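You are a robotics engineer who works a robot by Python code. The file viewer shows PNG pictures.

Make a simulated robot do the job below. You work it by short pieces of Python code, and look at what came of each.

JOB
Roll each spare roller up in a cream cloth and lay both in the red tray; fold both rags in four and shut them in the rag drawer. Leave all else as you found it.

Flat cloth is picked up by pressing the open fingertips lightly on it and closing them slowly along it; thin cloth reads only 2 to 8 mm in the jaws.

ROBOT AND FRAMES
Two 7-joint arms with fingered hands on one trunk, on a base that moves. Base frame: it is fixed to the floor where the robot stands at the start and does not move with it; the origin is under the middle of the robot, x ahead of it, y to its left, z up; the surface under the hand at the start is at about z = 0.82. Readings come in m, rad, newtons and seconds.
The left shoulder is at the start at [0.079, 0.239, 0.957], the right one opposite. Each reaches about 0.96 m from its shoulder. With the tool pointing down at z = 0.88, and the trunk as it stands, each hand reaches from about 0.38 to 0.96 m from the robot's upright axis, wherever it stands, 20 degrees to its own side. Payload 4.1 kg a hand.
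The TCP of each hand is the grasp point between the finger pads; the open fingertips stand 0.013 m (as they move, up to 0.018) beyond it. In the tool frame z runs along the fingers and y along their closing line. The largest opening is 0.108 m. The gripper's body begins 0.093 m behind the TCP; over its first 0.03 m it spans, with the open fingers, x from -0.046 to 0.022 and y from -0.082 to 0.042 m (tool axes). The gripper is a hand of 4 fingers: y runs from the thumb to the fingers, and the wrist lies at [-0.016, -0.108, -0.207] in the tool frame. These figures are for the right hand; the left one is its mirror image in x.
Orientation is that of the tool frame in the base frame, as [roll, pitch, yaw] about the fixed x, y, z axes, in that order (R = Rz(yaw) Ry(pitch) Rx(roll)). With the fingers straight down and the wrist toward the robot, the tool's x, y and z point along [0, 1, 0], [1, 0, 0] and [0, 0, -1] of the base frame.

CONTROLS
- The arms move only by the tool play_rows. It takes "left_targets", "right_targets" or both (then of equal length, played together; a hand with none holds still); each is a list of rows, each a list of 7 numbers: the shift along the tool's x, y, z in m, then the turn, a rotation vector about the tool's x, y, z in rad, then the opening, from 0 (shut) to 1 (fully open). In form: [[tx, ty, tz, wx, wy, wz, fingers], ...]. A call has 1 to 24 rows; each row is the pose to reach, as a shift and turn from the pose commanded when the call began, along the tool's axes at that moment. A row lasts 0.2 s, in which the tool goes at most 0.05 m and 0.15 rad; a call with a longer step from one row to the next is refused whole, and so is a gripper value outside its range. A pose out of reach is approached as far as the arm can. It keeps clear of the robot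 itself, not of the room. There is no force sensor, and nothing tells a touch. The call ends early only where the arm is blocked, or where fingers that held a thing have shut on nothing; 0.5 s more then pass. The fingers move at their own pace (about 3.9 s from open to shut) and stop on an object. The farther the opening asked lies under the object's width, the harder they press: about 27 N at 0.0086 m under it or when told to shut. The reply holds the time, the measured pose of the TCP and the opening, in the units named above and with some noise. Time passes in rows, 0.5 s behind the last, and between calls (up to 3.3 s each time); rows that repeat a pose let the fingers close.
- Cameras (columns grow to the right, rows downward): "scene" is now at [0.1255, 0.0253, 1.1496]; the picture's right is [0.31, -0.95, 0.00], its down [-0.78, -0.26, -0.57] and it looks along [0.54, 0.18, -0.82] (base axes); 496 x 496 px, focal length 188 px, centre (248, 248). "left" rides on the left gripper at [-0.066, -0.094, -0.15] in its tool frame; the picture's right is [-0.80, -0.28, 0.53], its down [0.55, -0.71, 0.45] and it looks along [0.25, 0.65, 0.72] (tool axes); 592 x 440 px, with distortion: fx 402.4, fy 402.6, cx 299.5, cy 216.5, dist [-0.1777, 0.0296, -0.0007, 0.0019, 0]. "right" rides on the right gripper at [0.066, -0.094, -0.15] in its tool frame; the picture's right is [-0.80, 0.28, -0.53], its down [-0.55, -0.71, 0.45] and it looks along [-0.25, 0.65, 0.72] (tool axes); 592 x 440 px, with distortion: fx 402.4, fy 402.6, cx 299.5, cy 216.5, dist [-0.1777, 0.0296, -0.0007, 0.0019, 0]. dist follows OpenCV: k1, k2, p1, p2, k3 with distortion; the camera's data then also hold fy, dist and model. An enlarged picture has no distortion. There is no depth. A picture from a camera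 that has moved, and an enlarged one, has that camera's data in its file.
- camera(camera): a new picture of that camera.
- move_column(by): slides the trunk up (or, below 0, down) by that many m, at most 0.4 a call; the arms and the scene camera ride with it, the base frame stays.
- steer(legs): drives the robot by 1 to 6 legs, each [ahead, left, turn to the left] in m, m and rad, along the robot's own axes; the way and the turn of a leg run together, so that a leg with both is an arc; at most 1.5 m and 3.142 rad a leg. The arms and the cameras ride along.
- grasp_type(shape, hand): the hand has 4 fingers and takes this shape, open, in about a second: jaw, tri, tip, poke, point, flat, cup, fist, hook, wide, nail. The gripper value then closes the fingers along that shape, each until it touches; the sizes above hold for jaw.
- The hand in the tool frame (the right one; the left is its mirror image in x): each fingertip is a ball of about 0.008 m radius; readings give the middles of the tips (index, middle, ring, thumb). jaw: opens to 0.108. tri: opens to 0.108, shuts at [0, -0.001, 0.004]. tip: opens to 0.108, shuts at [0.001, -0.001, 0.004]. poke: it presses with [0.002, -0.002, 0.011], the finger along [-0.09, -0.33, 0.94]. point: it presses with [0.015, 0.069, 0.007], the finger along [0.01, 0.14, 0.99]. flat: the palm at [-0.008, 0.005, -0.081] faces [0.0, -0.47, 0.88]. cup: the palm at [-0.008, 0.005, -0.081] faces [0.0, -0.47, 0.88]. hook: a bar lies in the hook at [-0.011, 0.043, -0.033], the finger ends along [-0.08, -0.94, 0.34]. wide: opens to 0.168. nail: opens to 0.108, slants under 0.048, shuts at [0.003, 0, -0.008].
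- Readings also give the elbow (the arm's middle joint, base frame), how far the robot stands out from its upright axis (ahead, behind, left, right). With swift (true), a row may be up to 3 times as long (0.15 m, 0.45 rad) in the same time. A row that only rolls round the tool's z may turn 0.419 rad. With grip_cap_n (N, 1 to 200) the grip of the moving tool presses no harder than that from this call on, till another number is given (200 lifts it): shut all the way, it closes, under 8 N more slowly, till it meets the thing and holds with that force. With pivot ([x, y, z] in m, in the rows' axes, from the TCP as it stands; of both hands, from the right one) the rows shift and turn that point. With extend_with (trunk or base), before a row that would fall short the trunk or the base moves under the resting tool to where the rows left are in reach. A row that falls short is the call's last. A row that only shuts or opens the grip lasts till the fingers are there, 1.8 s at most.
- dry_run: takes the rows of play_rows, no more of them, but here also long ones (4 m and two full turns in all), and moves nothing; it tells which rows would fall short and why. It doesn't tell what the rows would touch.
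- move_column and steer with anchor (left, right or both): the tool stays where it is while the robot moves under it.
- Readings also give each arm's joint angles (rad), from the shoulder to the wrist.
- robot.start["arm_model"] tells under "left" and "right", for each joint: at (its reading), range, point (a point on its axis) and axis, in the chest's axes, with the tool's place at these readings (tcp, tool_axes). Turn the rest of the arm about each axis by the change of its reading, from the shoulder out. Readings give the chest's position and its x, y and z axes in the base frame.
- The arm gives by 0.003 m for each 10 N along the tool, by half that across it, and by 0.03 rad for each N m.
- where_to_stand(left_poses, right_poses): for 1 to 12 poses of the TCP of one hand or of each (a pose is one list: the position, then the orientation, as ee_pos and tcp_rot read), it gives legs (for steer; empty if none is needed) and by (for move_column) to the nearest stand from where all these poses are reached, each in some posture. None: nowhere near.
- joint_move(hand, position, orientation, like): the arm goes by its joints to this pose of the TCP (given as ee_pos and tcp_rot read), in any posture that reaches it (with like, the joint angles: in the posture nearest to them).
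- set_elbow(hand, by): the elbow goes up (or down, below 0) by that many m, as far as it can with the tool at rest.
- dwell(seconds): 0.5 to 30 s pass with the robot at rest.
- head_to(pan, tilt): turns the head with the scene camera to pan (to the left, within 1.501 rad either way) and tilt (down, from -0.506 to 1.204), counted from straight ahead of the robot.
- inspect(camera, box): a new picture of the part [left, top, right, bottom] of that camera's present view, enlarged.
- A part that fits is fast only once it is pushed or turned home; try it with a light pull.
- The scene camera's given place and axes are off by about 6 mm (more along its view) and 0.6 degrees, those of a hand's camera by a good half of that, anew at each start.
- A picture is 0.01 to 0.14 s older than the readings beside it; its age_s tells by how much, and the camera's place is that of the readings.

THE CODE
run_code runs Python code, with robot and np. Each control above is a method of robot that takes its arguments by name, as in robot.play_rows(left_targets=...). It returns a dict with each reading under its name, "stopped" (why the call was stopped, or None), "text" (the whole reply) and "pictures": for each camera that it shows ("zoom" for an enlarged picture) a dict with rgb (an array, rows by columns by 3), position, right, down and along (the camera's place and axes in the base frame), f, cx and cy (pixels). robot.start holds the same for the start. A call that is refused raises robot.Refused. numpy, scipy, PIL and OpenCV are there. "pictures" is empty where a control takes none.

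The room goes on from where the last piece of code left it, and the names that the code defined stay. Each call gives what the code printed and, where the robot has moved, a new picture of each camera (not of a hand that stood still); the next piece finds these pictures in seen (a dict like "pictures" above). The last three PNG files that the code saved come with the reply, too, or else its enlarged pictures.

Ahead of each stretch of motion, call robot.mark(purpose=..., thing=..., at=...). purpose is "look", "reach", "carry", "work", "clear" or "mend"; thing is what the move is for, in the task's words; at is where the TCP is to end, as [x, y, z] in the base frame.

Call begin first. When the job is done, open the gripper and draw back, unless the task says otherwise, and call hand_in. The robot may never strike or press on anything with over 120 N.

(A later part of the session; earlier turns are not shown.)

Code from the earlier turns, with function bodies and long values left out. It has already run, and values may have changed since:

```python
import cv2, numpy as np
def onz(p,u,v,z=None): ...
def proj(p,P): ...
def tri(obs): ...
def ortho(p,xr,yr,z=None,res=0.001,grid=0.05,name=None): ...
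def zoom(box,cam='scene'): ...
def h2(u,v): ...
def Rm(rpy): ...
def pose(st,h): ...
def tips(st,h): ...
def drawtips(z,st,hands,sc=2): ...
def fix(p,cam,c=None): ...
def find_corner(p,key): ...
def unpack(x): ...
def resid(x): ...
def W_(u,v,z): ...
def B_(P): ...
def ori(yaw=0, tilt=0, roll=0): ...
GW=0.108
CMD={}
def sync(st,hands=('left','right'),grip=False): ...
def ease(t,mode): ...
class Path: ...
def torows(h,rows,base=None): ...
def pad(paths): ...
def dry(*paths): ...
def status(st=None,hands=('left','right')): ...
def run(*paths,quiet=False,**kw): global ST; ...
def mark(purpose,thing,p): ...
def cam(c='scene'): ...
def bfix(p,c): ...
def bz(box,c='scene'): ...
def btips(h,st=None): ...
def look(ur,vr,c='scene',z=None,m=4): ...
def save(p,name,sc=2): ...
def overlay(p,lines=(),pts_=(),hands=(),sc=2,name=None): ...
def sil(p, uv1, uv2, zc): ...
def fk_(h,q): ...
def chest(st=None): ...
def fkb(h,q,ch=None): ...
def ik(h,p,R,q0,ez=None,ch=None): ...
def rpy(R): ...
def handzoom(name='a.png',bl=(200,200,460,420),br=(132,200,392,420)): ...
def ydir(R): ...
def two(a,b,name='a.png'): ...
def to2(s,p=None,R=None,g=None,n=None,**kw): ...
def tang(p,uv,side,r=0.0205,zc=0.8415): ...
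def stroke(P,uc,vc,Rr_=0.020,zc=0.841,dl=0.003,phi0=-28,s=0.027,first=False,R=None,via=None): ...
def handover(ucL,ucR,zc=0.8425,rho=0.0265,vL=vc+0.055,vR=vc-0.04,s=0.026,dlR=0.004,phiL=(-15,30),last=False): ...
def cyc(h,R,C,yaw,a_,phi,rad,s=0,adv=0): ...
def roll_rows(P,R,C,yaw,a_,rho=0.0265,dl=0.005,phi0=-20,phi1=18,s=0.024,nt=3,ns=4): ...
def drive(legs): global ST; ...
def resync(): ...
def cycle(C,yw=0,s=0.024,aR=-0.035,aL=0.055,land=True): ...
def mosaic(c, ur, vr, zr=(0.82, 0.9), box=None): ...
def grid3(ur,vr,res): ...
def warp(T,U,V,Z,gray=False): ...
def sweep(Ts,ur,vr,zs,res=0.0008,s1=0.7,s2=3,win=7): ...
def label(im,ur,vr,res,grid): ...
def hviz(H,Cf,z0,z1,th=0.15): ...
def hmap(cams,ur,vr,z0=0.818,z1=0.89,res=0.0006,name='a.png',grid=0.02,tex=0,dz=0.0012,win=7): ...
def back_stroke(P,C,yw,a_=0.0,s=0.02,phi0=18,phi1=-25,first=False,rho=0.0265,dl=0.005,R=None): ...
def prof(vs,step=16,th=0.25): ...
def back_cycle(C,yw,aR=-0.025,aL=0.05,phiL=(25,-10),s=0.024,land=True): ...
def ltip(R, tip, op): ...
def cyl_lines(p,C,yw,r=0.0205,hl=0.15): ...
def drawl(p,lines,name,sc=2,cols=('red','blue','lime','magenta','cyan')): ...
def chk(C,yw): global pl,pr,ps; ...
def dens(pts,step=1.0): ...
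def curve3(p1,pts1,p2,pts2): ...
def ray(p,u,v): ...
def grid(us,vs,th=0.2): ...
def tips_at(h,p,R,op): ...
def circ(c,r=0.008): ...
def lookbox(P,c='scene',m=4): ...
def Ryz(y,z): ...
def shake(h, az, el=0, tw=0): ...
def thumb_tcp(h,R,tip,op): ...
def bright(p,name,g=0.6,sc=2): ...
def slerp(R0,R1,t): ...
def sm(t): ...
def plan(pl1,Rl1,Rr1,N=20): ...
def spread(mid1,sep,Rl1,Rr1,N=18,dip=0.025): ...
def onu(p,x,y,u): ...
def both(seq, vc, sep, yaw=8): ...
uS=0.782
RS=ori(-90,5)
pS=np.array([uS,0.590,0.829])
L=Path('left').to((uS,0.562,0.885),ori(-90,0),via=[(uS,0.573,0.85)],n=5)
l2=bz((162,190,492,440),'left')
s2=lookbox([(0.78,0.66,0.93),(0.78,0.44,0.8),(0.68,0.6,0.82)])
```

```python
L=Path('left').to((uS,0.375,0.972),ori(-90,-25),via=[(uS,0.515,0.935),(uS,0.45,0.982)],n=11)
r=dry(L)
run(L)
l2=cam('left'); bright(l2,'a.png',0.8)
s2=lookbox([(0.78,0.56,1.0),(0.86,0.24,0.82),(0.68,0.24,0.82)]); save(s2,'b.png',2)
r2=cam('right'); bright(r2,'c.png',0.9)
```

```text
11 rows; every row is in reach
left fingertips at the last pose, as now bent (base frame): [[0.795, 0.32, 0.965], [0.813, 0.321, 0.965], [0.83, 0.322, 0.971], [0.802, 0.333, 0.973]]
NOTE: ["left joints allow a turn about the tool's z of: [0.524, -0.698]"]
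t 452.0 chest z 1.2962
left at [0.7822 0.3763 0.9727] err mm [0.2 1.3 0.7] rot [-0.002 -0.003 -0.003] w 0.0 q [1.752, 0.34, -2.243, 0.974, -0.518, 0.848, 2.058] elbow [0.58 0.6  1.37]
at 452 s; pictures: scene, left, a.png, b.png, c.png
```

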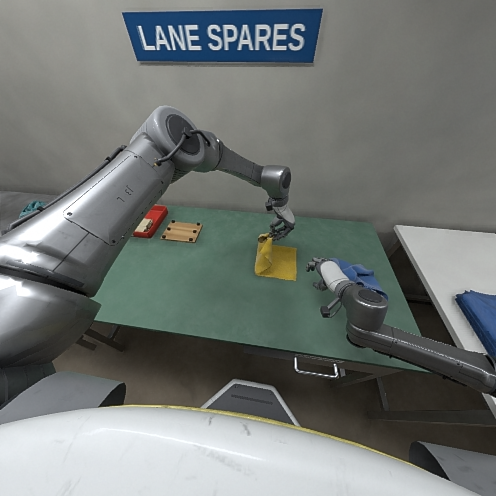

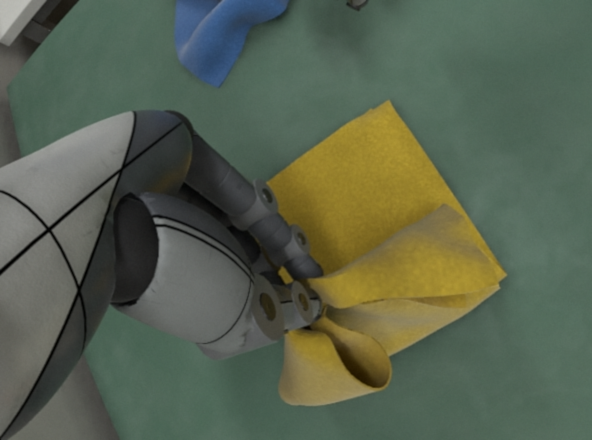

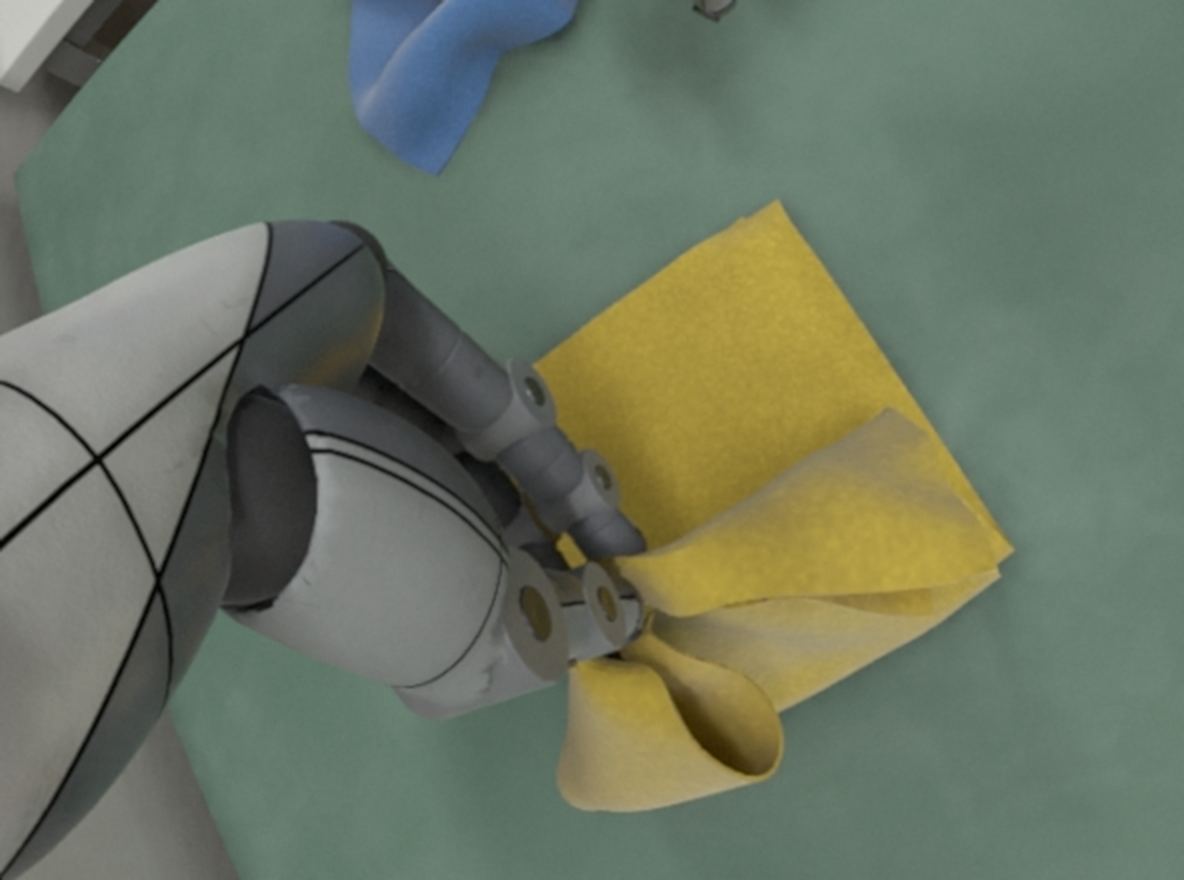

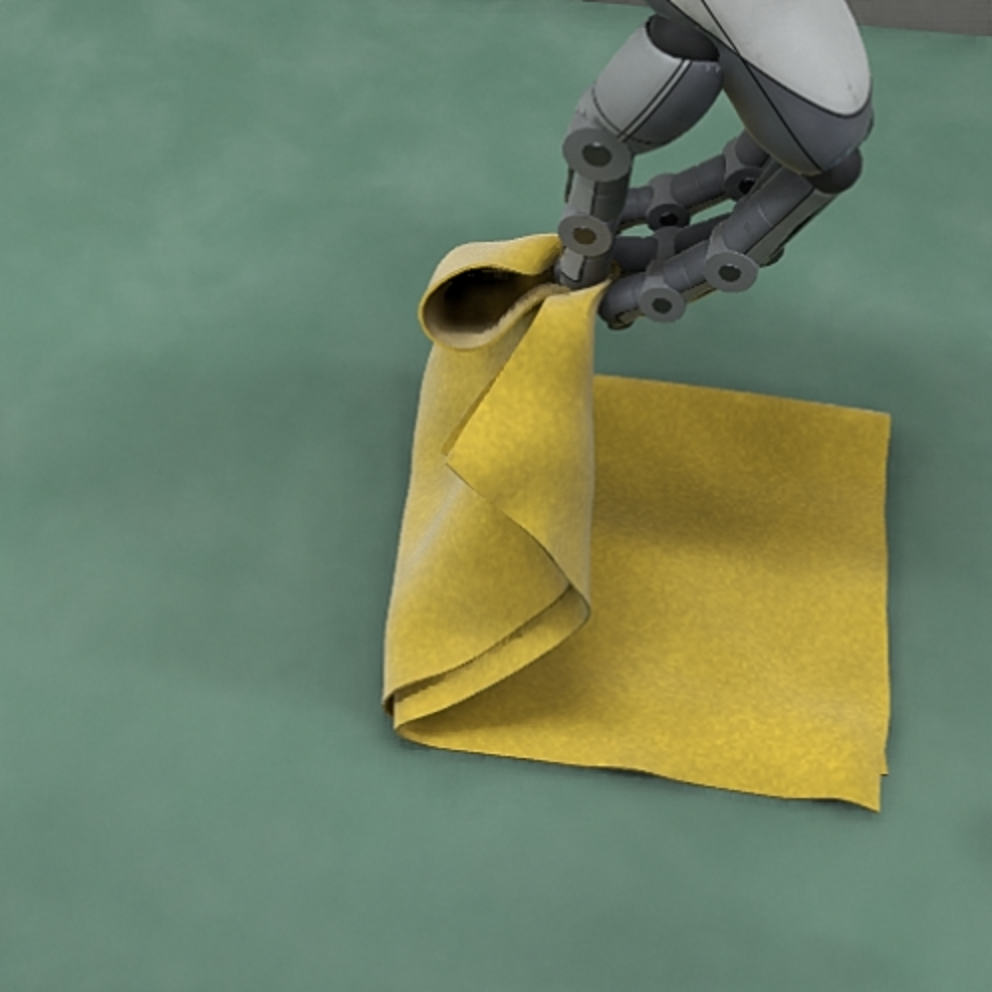

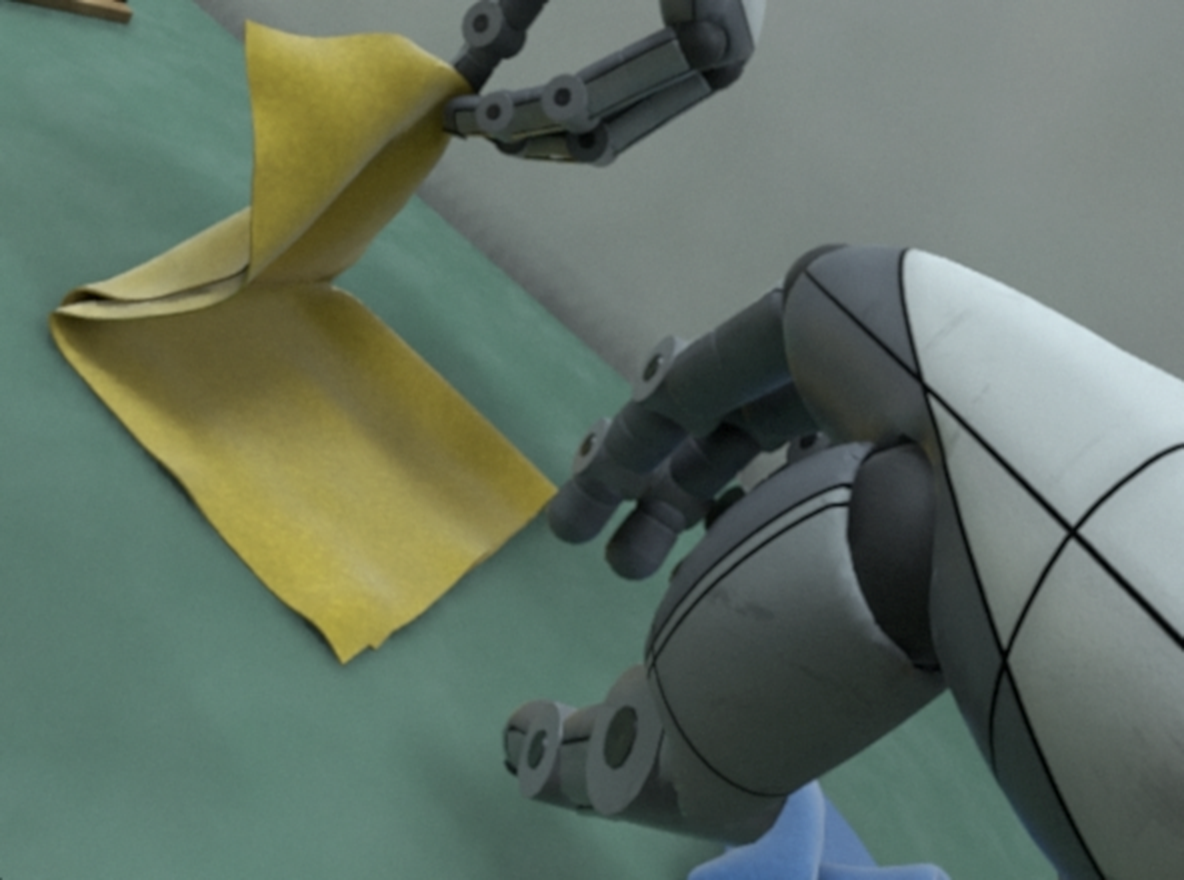

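```python
for te in (-45,-38,-30):
    L=Path('left').to((uS,0.289,0.848),ori(-90,te),via=[(uS,0.32,0.925)],n=9)
    r=dry(L)
    if 'every row is in reach' in r['text']: break
run(L)
print(btips('left'))
l2=cam('left'); bright(l2,'a.png',0.8)
s2=lookbox([(0.78,0.50,0.92),(0.86,0.20,0.82),(0.68,0.20,0.82)]); save(s2,'b.png',2)
r2=cam('right'); bright(r2,'c.png',0.9)
```

```text
9 rows; left hand would fall short: row 6, 7, 8, 9 (row 6: joint 3 at its end (1 is at the shoulder); short by 0.01 m and 0.017 rad; the last pose is in reach with the trunk moved by -0.15 m; with extend_with the robot looks for a place from which the rows are in reach)
left fingertips at the last pose, as now bent (base frame): [[0.79, 0.238, 0.838], [0.808, 0.239, 0.841], [0.825, 0.238, 0.846], [0.796, 0.246, 0.851]]
9 rows; left hand would fall short: row 7, 8, 9 (row 7: the arm is stretched; short by 0.014 m and 0.017 rad; the last pose is in reach with the trunk moved by -0.05 m; with extend_with the robot looks for a place from which the rows are in reach)
left fingertips at the last pose, as now bent (base frame): [[0.79, 0.237, 0.838], [0.808, 0.238, 0.841], [0.825, 0.237, 0.847], [0.796, 0.247, 0.85]]
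9 rows; left hand would fall short: row 8, 9 (row 8: joint 3 at its end (1 is at the shoulder); short by 0.005 m and 0.0 rad; another posture of the arm reaches the last pose; with extend_with the robot looks for a place from which the rows are in reach)
left fingertips at the last pose, as now bent (base frame): [[0.79, 0.236, 0.839], [0.808, 0.237, 0.842], [0.825, 0.237, 0.847], [0.796, 0.247, 0.849]]
NOTE: ['left hand out of reach, approached as far as the arm can: row 8 (row 8: joint 3 at its end (1 is at the shoulder); short by 0.005 m and 0.0 rad)', "left joints allow a turn about the tool's z of: [0.0, -0.524]"]
t 454.4 chest z 1.2966
left at [0.784  0.2948 0.8622] err mm [ 2.   5.8 14.2] rot [-0.009 -0.     0.003] w 0.0 q [1.431, -0.122, -2.496, 0.175, -0.318, 1.108, 1.981] elbow [0.53 0.48 1.19]
[[0.7758 0.2886 0.8527]
 [0.7937 0.2905 0.8553]
 [0.8106 0.2923 0.8611]
 [0.7824 0.3009 0.8629]]
at 454 s; pictures: scene, left, a.png, b.png, c.png
```

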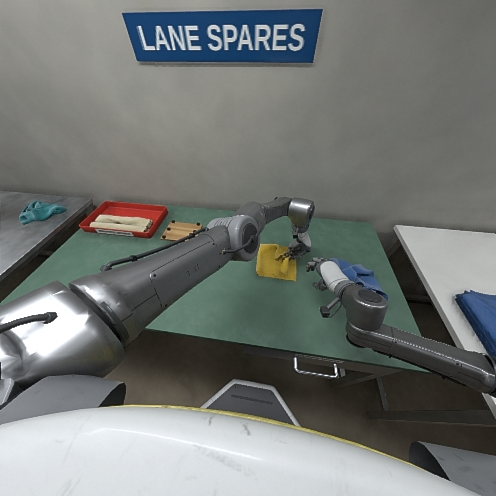

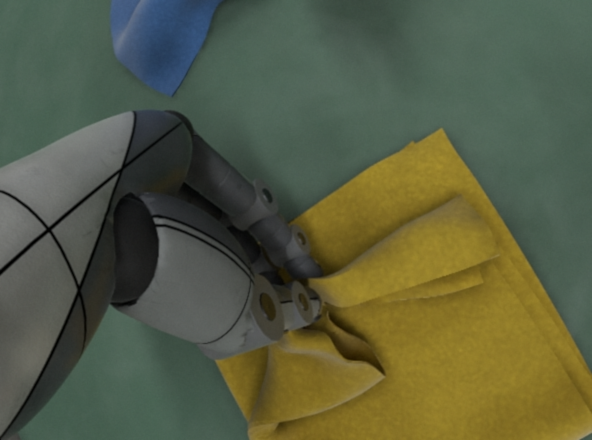

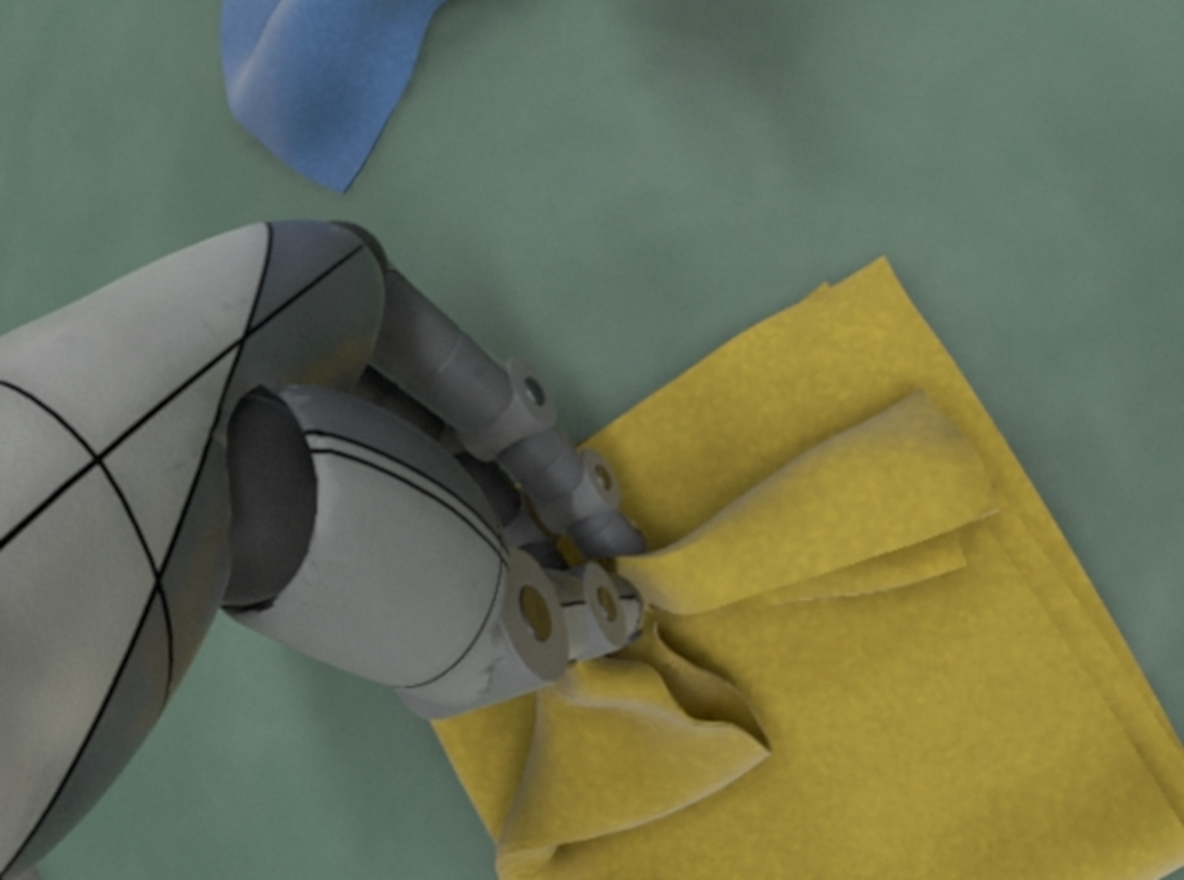

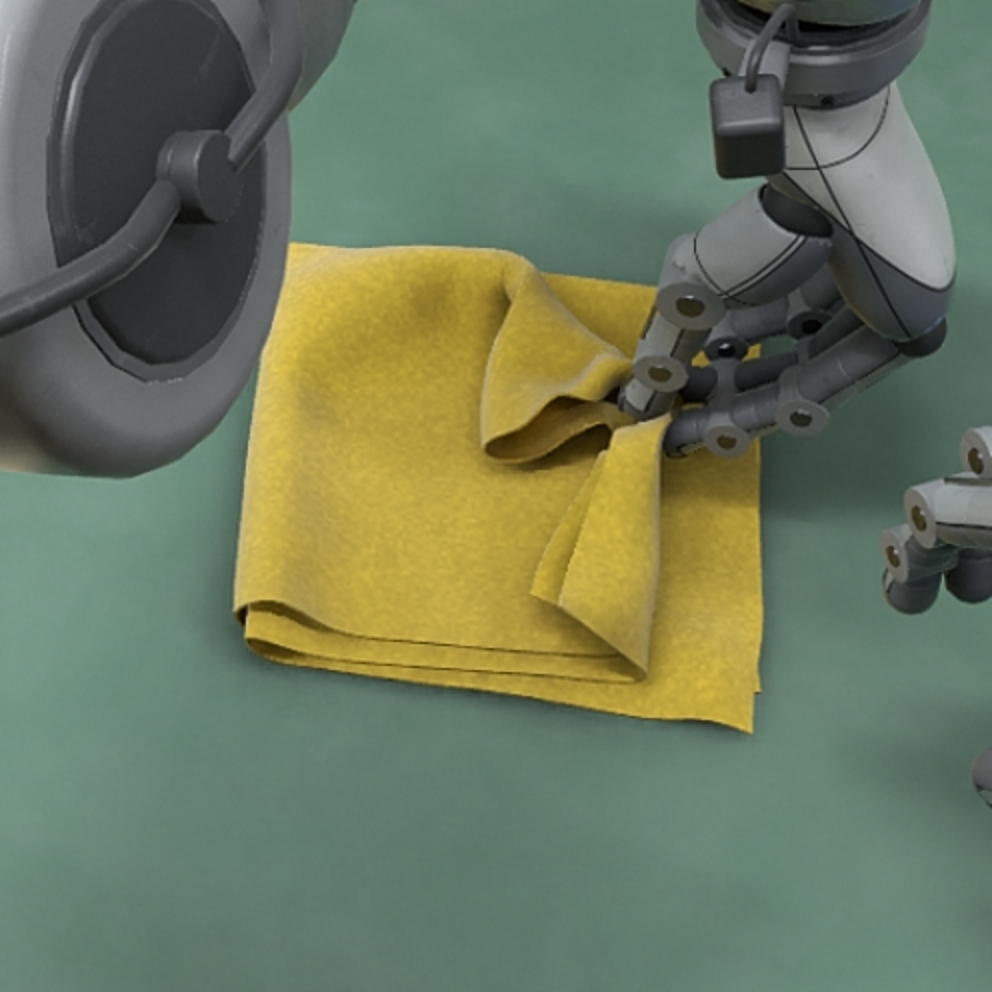

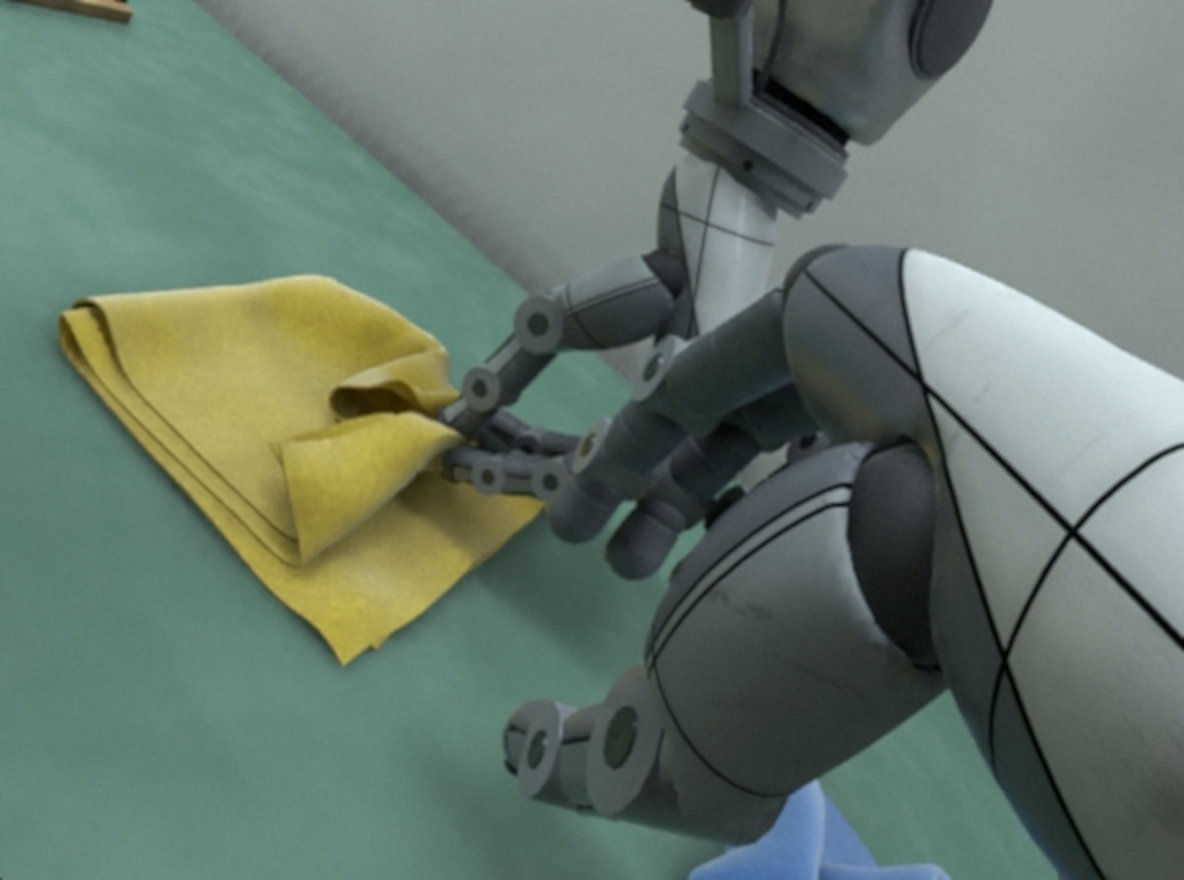

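```python
print([np.round(onz(s2,*h2(*q),z),4) for q,z in (((245,640),0.83),((292,243),0.85),((752,733),0.823),((648,680),0.828),((510,255),0.84))])
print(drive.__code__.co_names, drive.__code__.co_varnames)
r=robot.steer(legs=[[0,-0.13,0]],anchor='left'); ST=r; print(r['stopped'],r['robot x, y, heading'])
resync(); status()
```

```text
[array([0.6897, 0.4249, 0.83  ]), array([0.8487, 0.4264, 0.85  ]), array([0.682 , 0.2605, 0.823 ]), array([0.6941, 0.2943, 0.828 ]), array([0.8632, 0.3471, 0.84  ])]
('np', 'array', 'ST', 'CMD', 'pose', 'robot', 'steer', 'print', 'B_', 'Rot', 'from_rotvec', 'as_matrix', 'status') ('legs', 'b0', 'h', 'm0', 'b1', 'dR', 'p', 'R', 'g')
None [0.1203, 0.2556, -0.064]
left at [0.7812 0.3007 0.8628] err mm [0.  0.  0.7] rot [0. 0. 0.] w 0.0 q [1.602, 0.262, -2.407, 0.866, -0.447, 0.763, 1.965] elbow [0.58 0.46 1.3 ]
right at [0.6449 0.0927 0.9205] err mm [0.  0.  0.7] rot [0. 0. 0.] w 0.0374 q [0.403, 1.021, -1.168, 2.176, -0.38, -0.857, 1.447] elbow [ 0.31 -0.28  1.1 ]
at 458 s; pictures: scene, right, left
```

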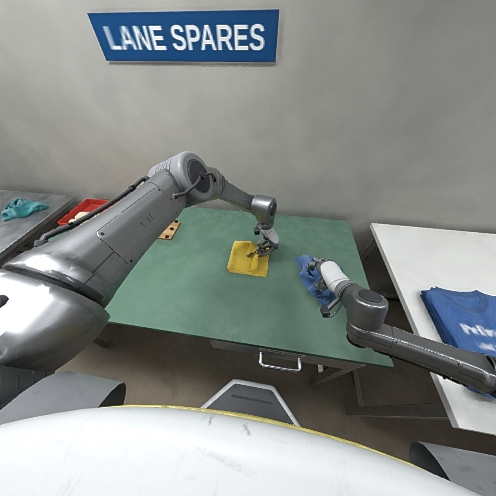

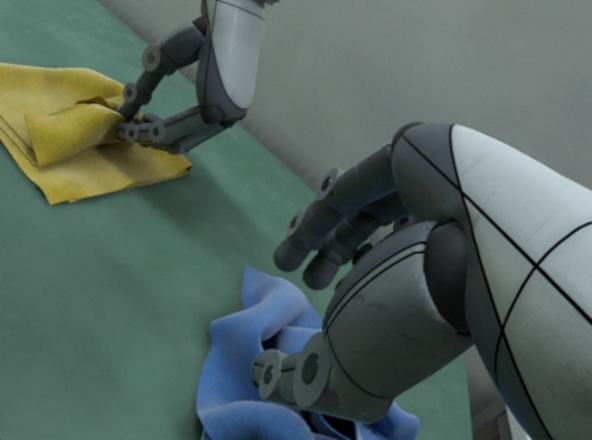

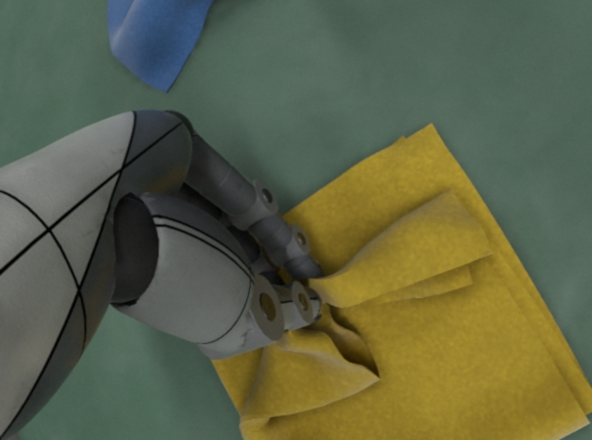

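```python
print(CMD['left'][2],CMD['right'][2])
Re=ori(-90,-36)
pe=np.array([0.781,0.296,0.849])
L=Path('left').to(pe,Re,0.0,n=3).to(pe-Re[:,1]*0.015,Re,0.036/GW,n=8,e='lin').hold(1)
r=dry(L)
run(L)
print(btips('left'))
l2=cam('left'); bright(l2,'a.png',0.8)
s2=lookbox([(0.78,0.46,0.92),(0.86,0.20,0.82),(0.68,0.20,0.82)]); save(s2,'b.png',2)
r2=bz((0,30,260,225),'right'); bright(r2,'c.png',0.9)
```

```text
0.0 0.3703703703703704
12 rows; every row is in reach
left fingertips at the last pose, as now bent (base frame): [[0.79, 0.255, 0.849], [0.808, 0.256, 0.851], [0.825, 0.256, 0.857], [0.796, 0.265, 0.86]]
NOTE: ["left joints allow a turn about the tool's z of: [0.349, -0.524]"]
t 461.0 chest z 1.2959
left at [0.781  0.308  0.8583] err mm [-0.  -0.2  0.5] rot [-0.002 -0.     0.002] w 0.032 q [1.531, 0.244, -2.222, 0.747, -0.789, 0.923, 2.119] elbow [0.58 0.46 1.27]
[[0.773  0.2899 0.84  ]
 [0.7911 0.2893 0.8402]
 [0.8087 0.2869 0.8432]
 [0.7825 0.3318 0.8702]]
at 461 s; pictures: scene, left, a.png, b.png, c.png
```

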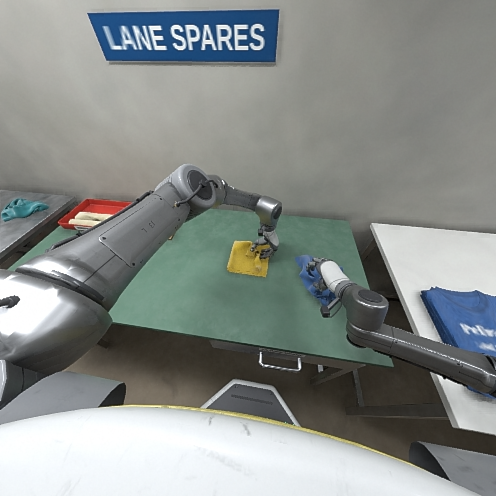

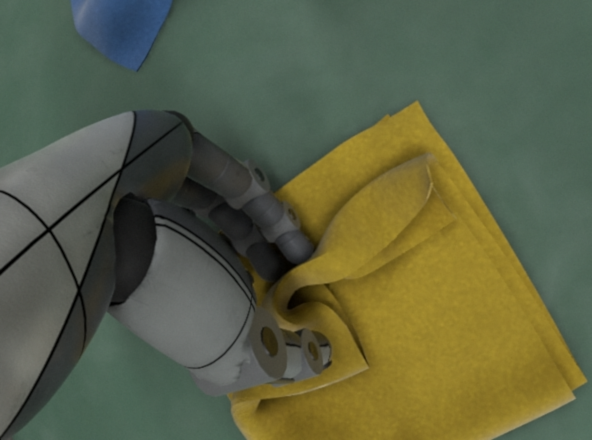

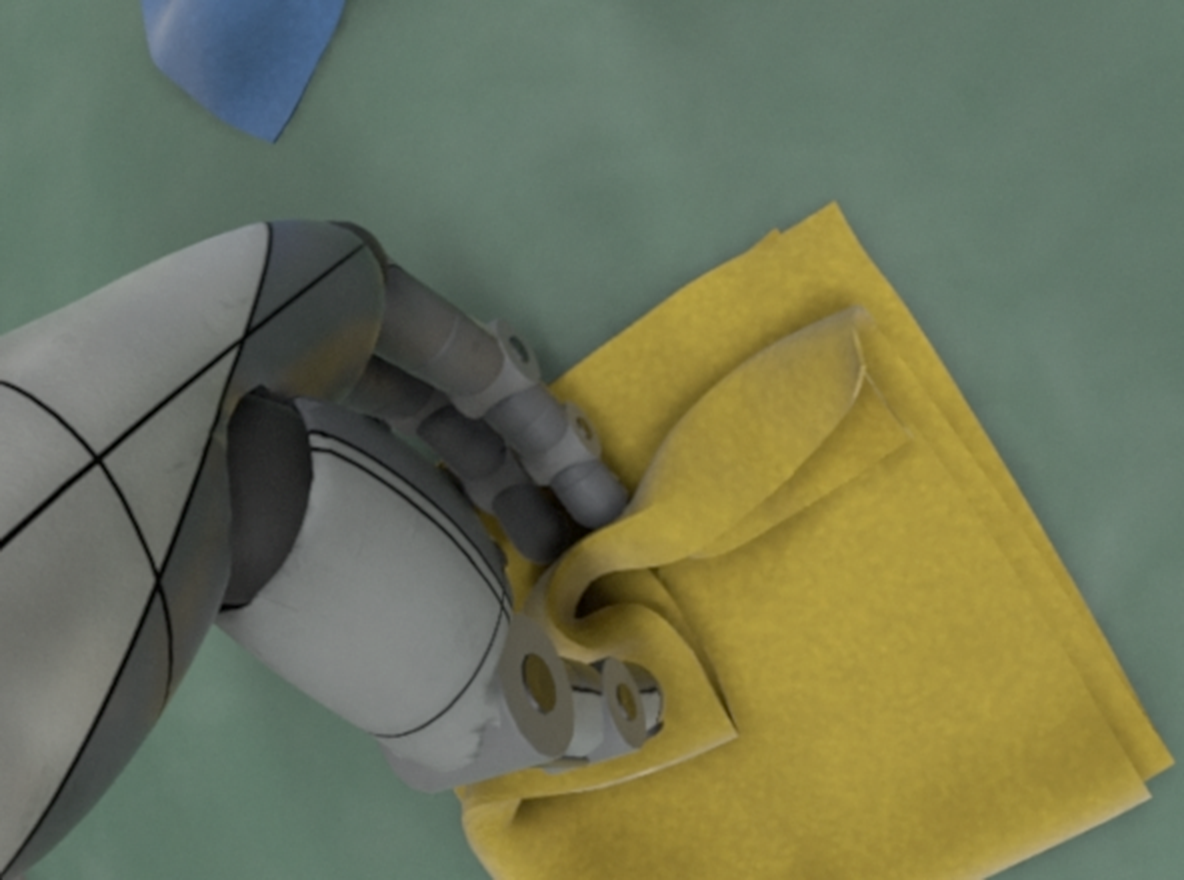

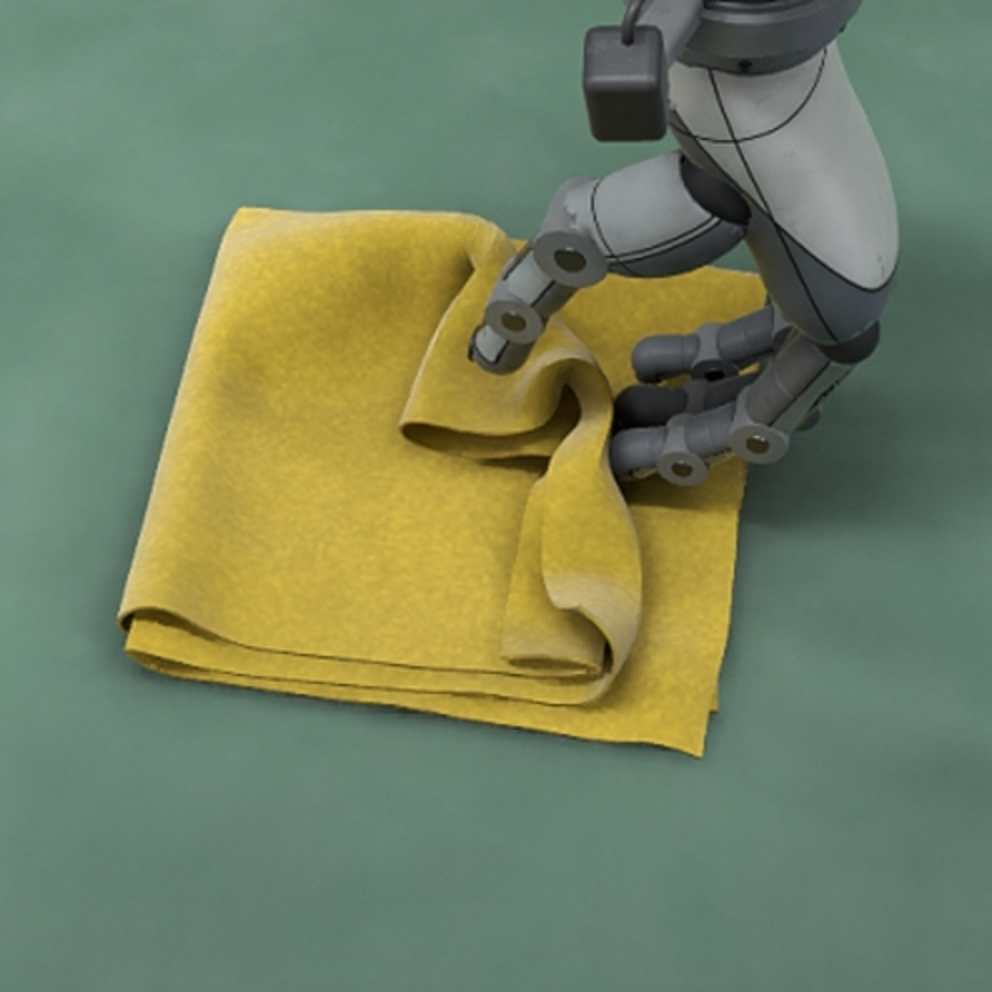

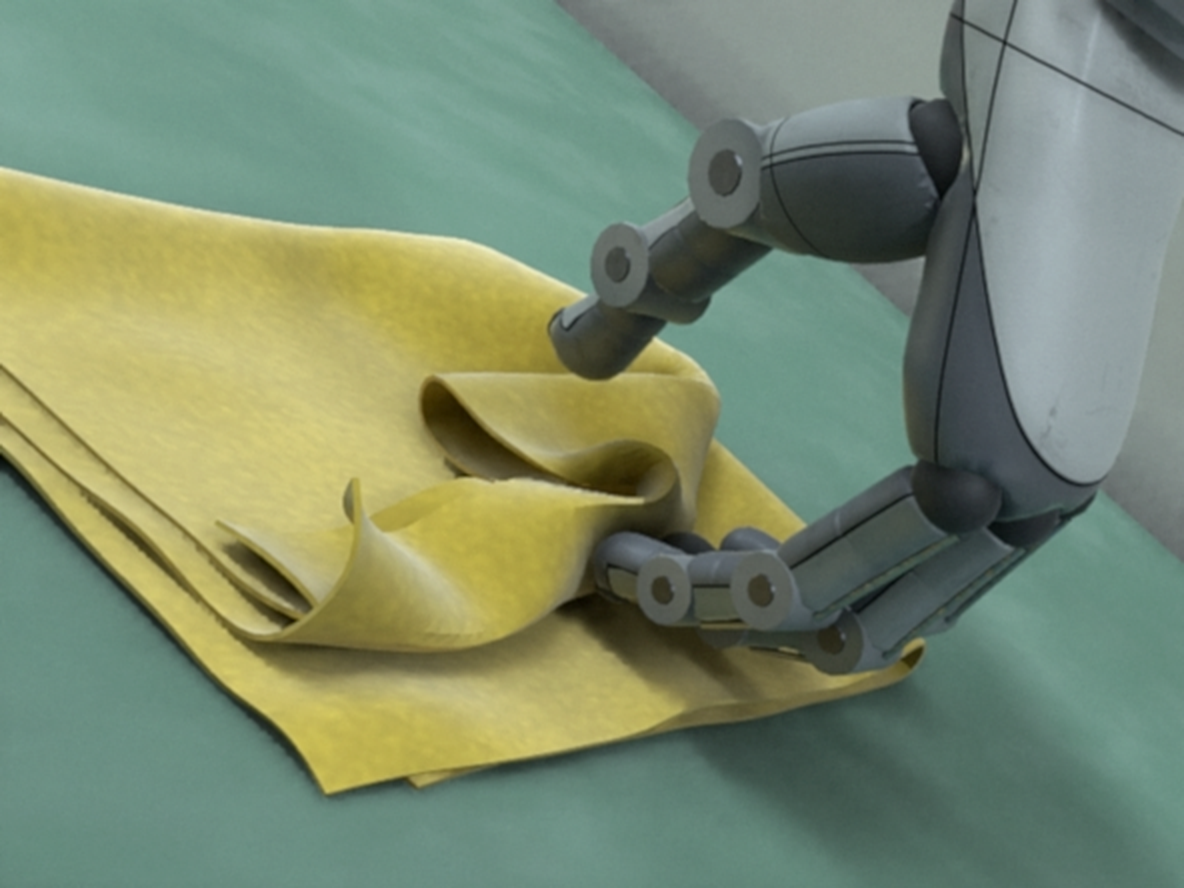

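```python
T0=btips('left')[3]; T1=np.array([0.768,0.374,0.852])
L=Path('left'); N=14
for i in range(1,N+1):
    t=i/N; R=ori(-90,-36+44*t); op=0.036+(0.108-0.036)*t
    T=T0+(T1-T0)*t+np.array([0,0,0.004*np.sin(np.pi*t)])
    L.add(thumb_tcp('left',R,T,op),R,op/GW)
L.hold(1)
r=dry(L)
run(L)
print(btips('left'))
l2=cam('left'); bright(l2,'a.png',0.8)
s2=lookbox([(0.78,0.46,0.92),(0.86,0.20,0.82),(0.68,0.20,0.82)]); save(s2,'b.png',2)
r2=bz((0,30,260,225),'right'); bright(r2,'c.png',0.9)
```

```text
15 rows; every row is in reach
left fingertips at the last pose, as now bent (base frame): [[0.768, 0.241, 0.864], [0.786, 0.239, 0.864], [0.803, 0.239, 0.868], [0.781, 0.291, 0.857]]
NOTE: ["left joints allow a turn about the tool's z of: [1.047, -4.014]"]
t 464.6 chest z 1.2959
left at [0.7604 0.3132 0.864 ] err mm [-0.1  0.2  0.6] rot [ 0.003  0.002 -0.002] w 0.104 q [1.157, 0.654, -1.669, 1.068, -0.546, 0.714, 1.524] elbow [0.53 0.64 1.2 ]
[[0.7506 0.2528 0.868 ]
 [0.7698 0.251  0.8684]
 [0.789  0.2526 0.872 ]
 [0.7677 0.373  0.8539]]
at 465 s; pictures: scene, left, a.png, b.png, c.png
```

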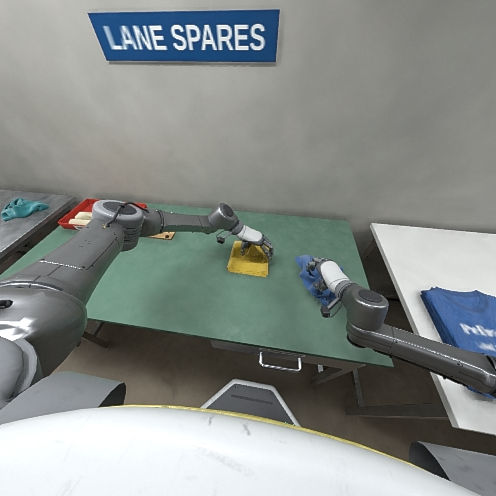

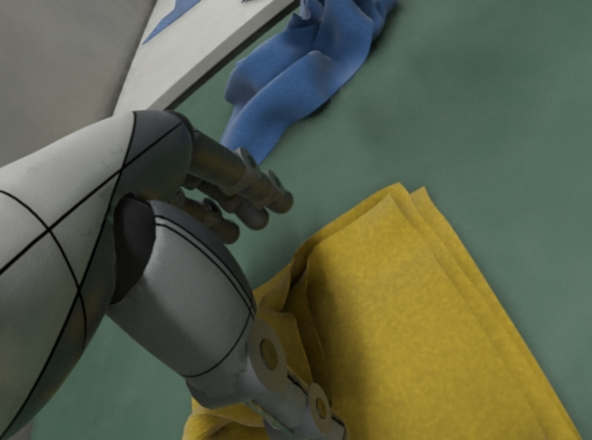

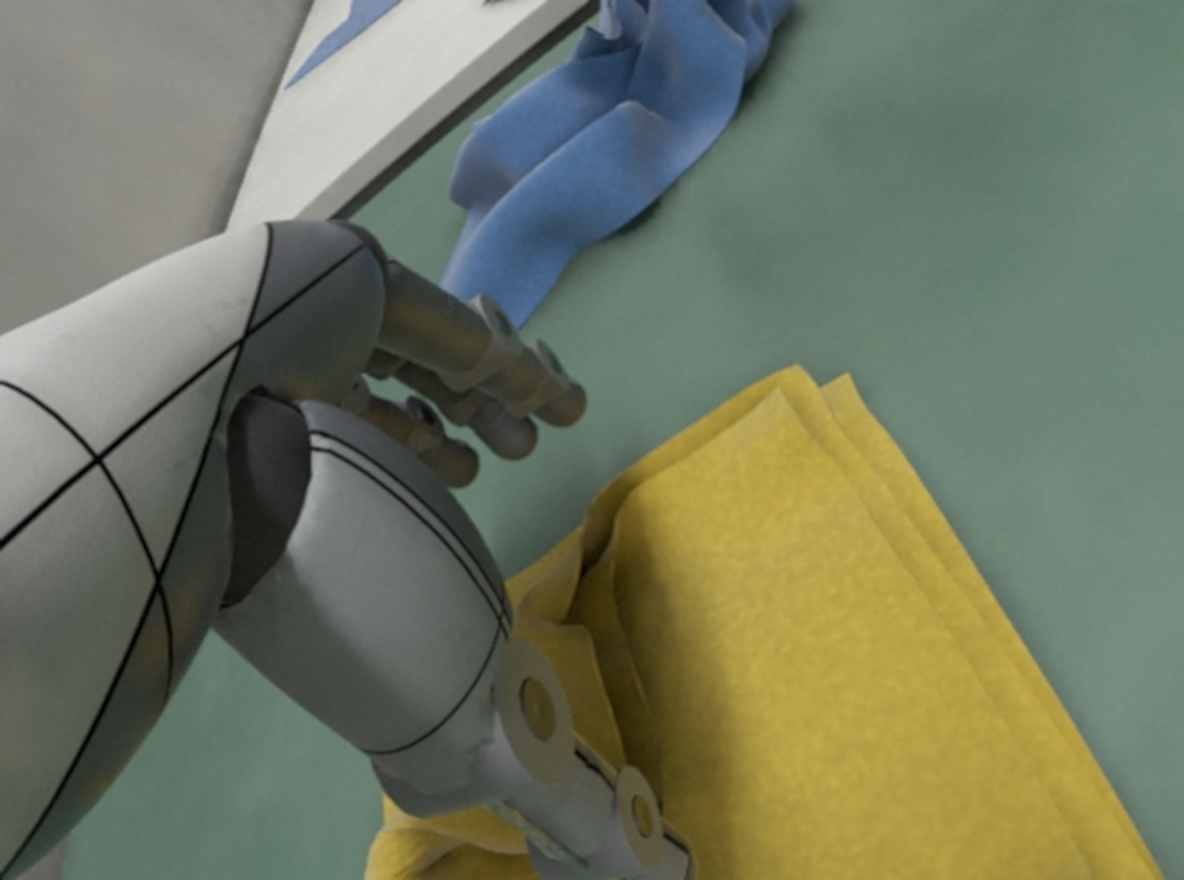

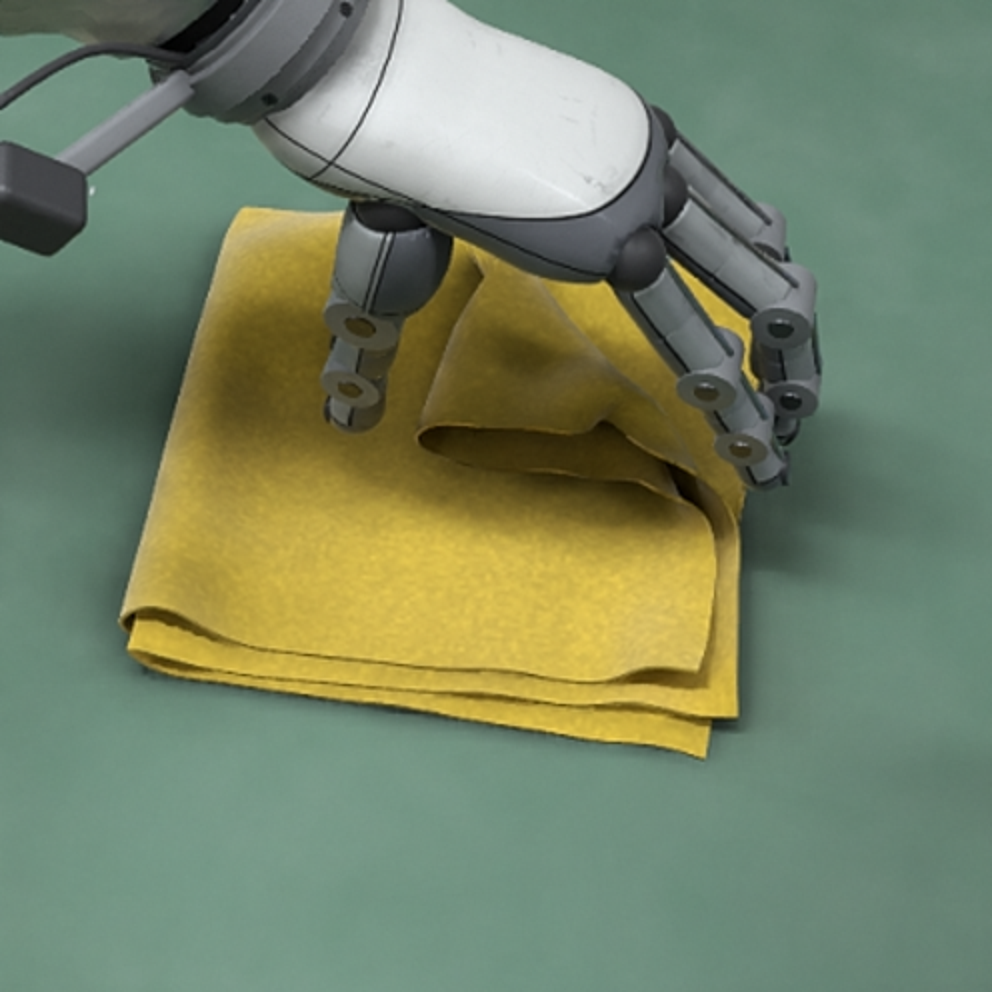

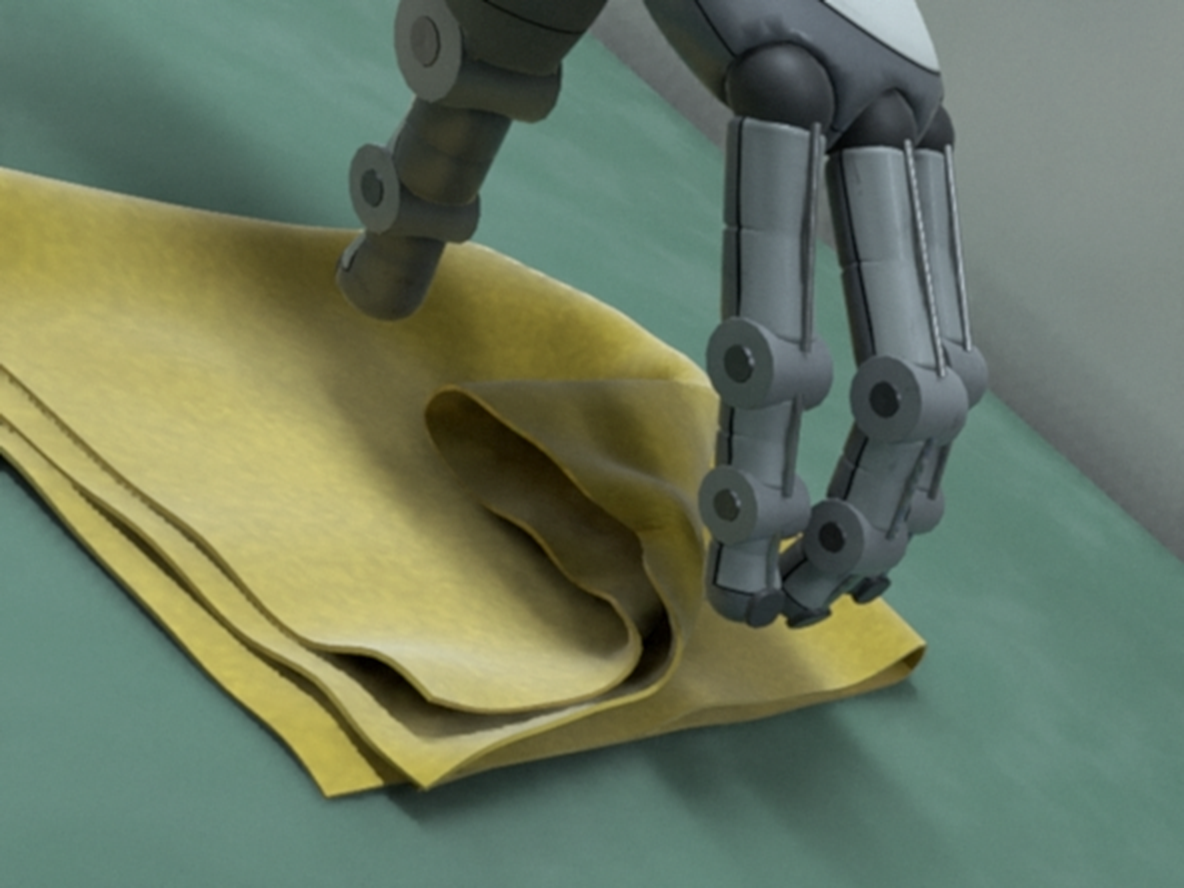

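```python
print(tri([(s2,*h2(418,436)),(r2,*h2(428,410))]))
print(curve3(s2,[(450,462),(500,470),(550,473),(620,483),(670,500)],r2,[(428,420),(450,470),(490,510),(535,540),(565,580),(615,603),(638,645)]))
way=[((0.760,0.368,0.846),-82,10),((0.754,0.358,0.8385),-74,13),((0.762,0.346,0.837),-68,16),((0.775,0.333,0.838),-63,18),((0.790,0.319,0.841),-60,18),((0.805,0.304,0.845),-60,18),((0.820,0.289,0.849),-60,18),((0.835,0.274,0.853),-60,18),((0.850,0.260,0.858),-60,18),((0.862,0.249,0.866),-60,18),((0.868,0.245,0.88),-60,18)]
L=Path('left')
for T,yw_,ti in way:
    R=ori(yw_,ti); L.add(thumb_tcp('left',R,T,0.105),R,1.0)
r=dry(L)
```

```text
(array([0.7759, 0.3567, 0.8331]), [0.000585751788429521, 0.0005857517884294921])
(450, 462) [0.7663 0.3452 0.8354] 0.0
(500, 470) [0.7727 0.3307 0.8261] 0.0
(550, 473) [0.7713 0.3152 0.8292] 0.0
(620, 483) [0.7693 0.2938 0.831 ] 0.1
(670, 500) [0.7591 0.2782 0.8386] 0.0
[[0.7663 0.3452 0.8354]
 [0.7727 0.3307 0.8261]
 [0.7713 0.3152 0.8292]
 [0.7693 0.2938 0.831 ]
 [0.7591 0.2782 0.8386]]
11 rows; every row is in reach
left fingertips at the last pose, as now bent (base frame): [[0.918, 0.081, 0.917], [0.935, 0.088, 0.917], [0.951, 0.097, 0.921], [0.88, 0.192, 0.882]]
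at 465 s; pictures: scene
```

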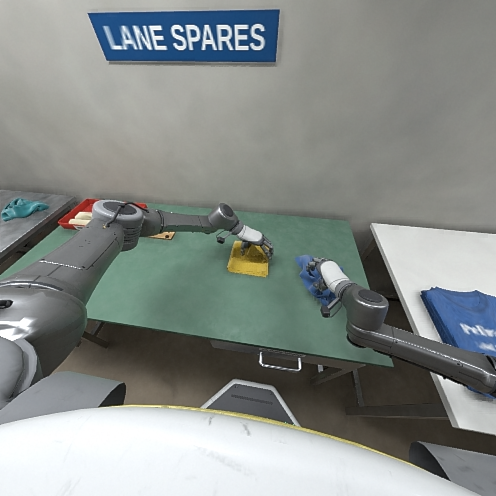

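```python
way=[((0.773,0.375,0.846),-82,10),((0.777,0.371,0.839),-75,13),((0.780,0.363,0.8365),-70,15),((0.787,0.350,0.8365),-66,17),((0.797,0.334,0.838),-63,18),((0.808,0.318,0.842),-62,18),((0.818,0.304,0.846),-62,18)]
L=Path('left')
for T,yw_,ti in way:
    R=ori(yw_,ti); L.add(thumb_tcp('left',R,T,0.105)+[0,0,-0.001],R,1.0)
mark('work','yellow rag: smooth out the turned corner',L.rows[-1][0])
run(L)
print(btips('left'))
l2=cam('left'); bright(l2,'a.png',0.8)
s2=lookbox([(0.78,0.46,0.92),(0.86,0.20,0.82),(0.68,0.20,0.82)]); save(s2,'b.png',2)
r2=bz((0,30,260,225),'right'); bright(r2,'c.png',0.9)
```

```text
NOTE: ["left joints allow a turn about the tool's z of: [0.698, -2.967]"]
t 466.6 chest z 1.2959
left at [0.8382 0.2509 0.867 ] err mm [-0.   0.3  0.6] rot [0.001 0.001 0.   ] w 0.1034 q [1.082, 0.541, -1.56, 1.016, -0.436, 0.293, 1.688] elbow [0.53 0.61 1.16]
[[0.8587 0.194  0.8814]
 [0.8749 0.202  0.8822]
 [0.8911 0.2111 0.8849]
 [0.8177 0.3046 0.8466]]
at 467 s; pictures: scene, left, a.png, b.png, c.png
```

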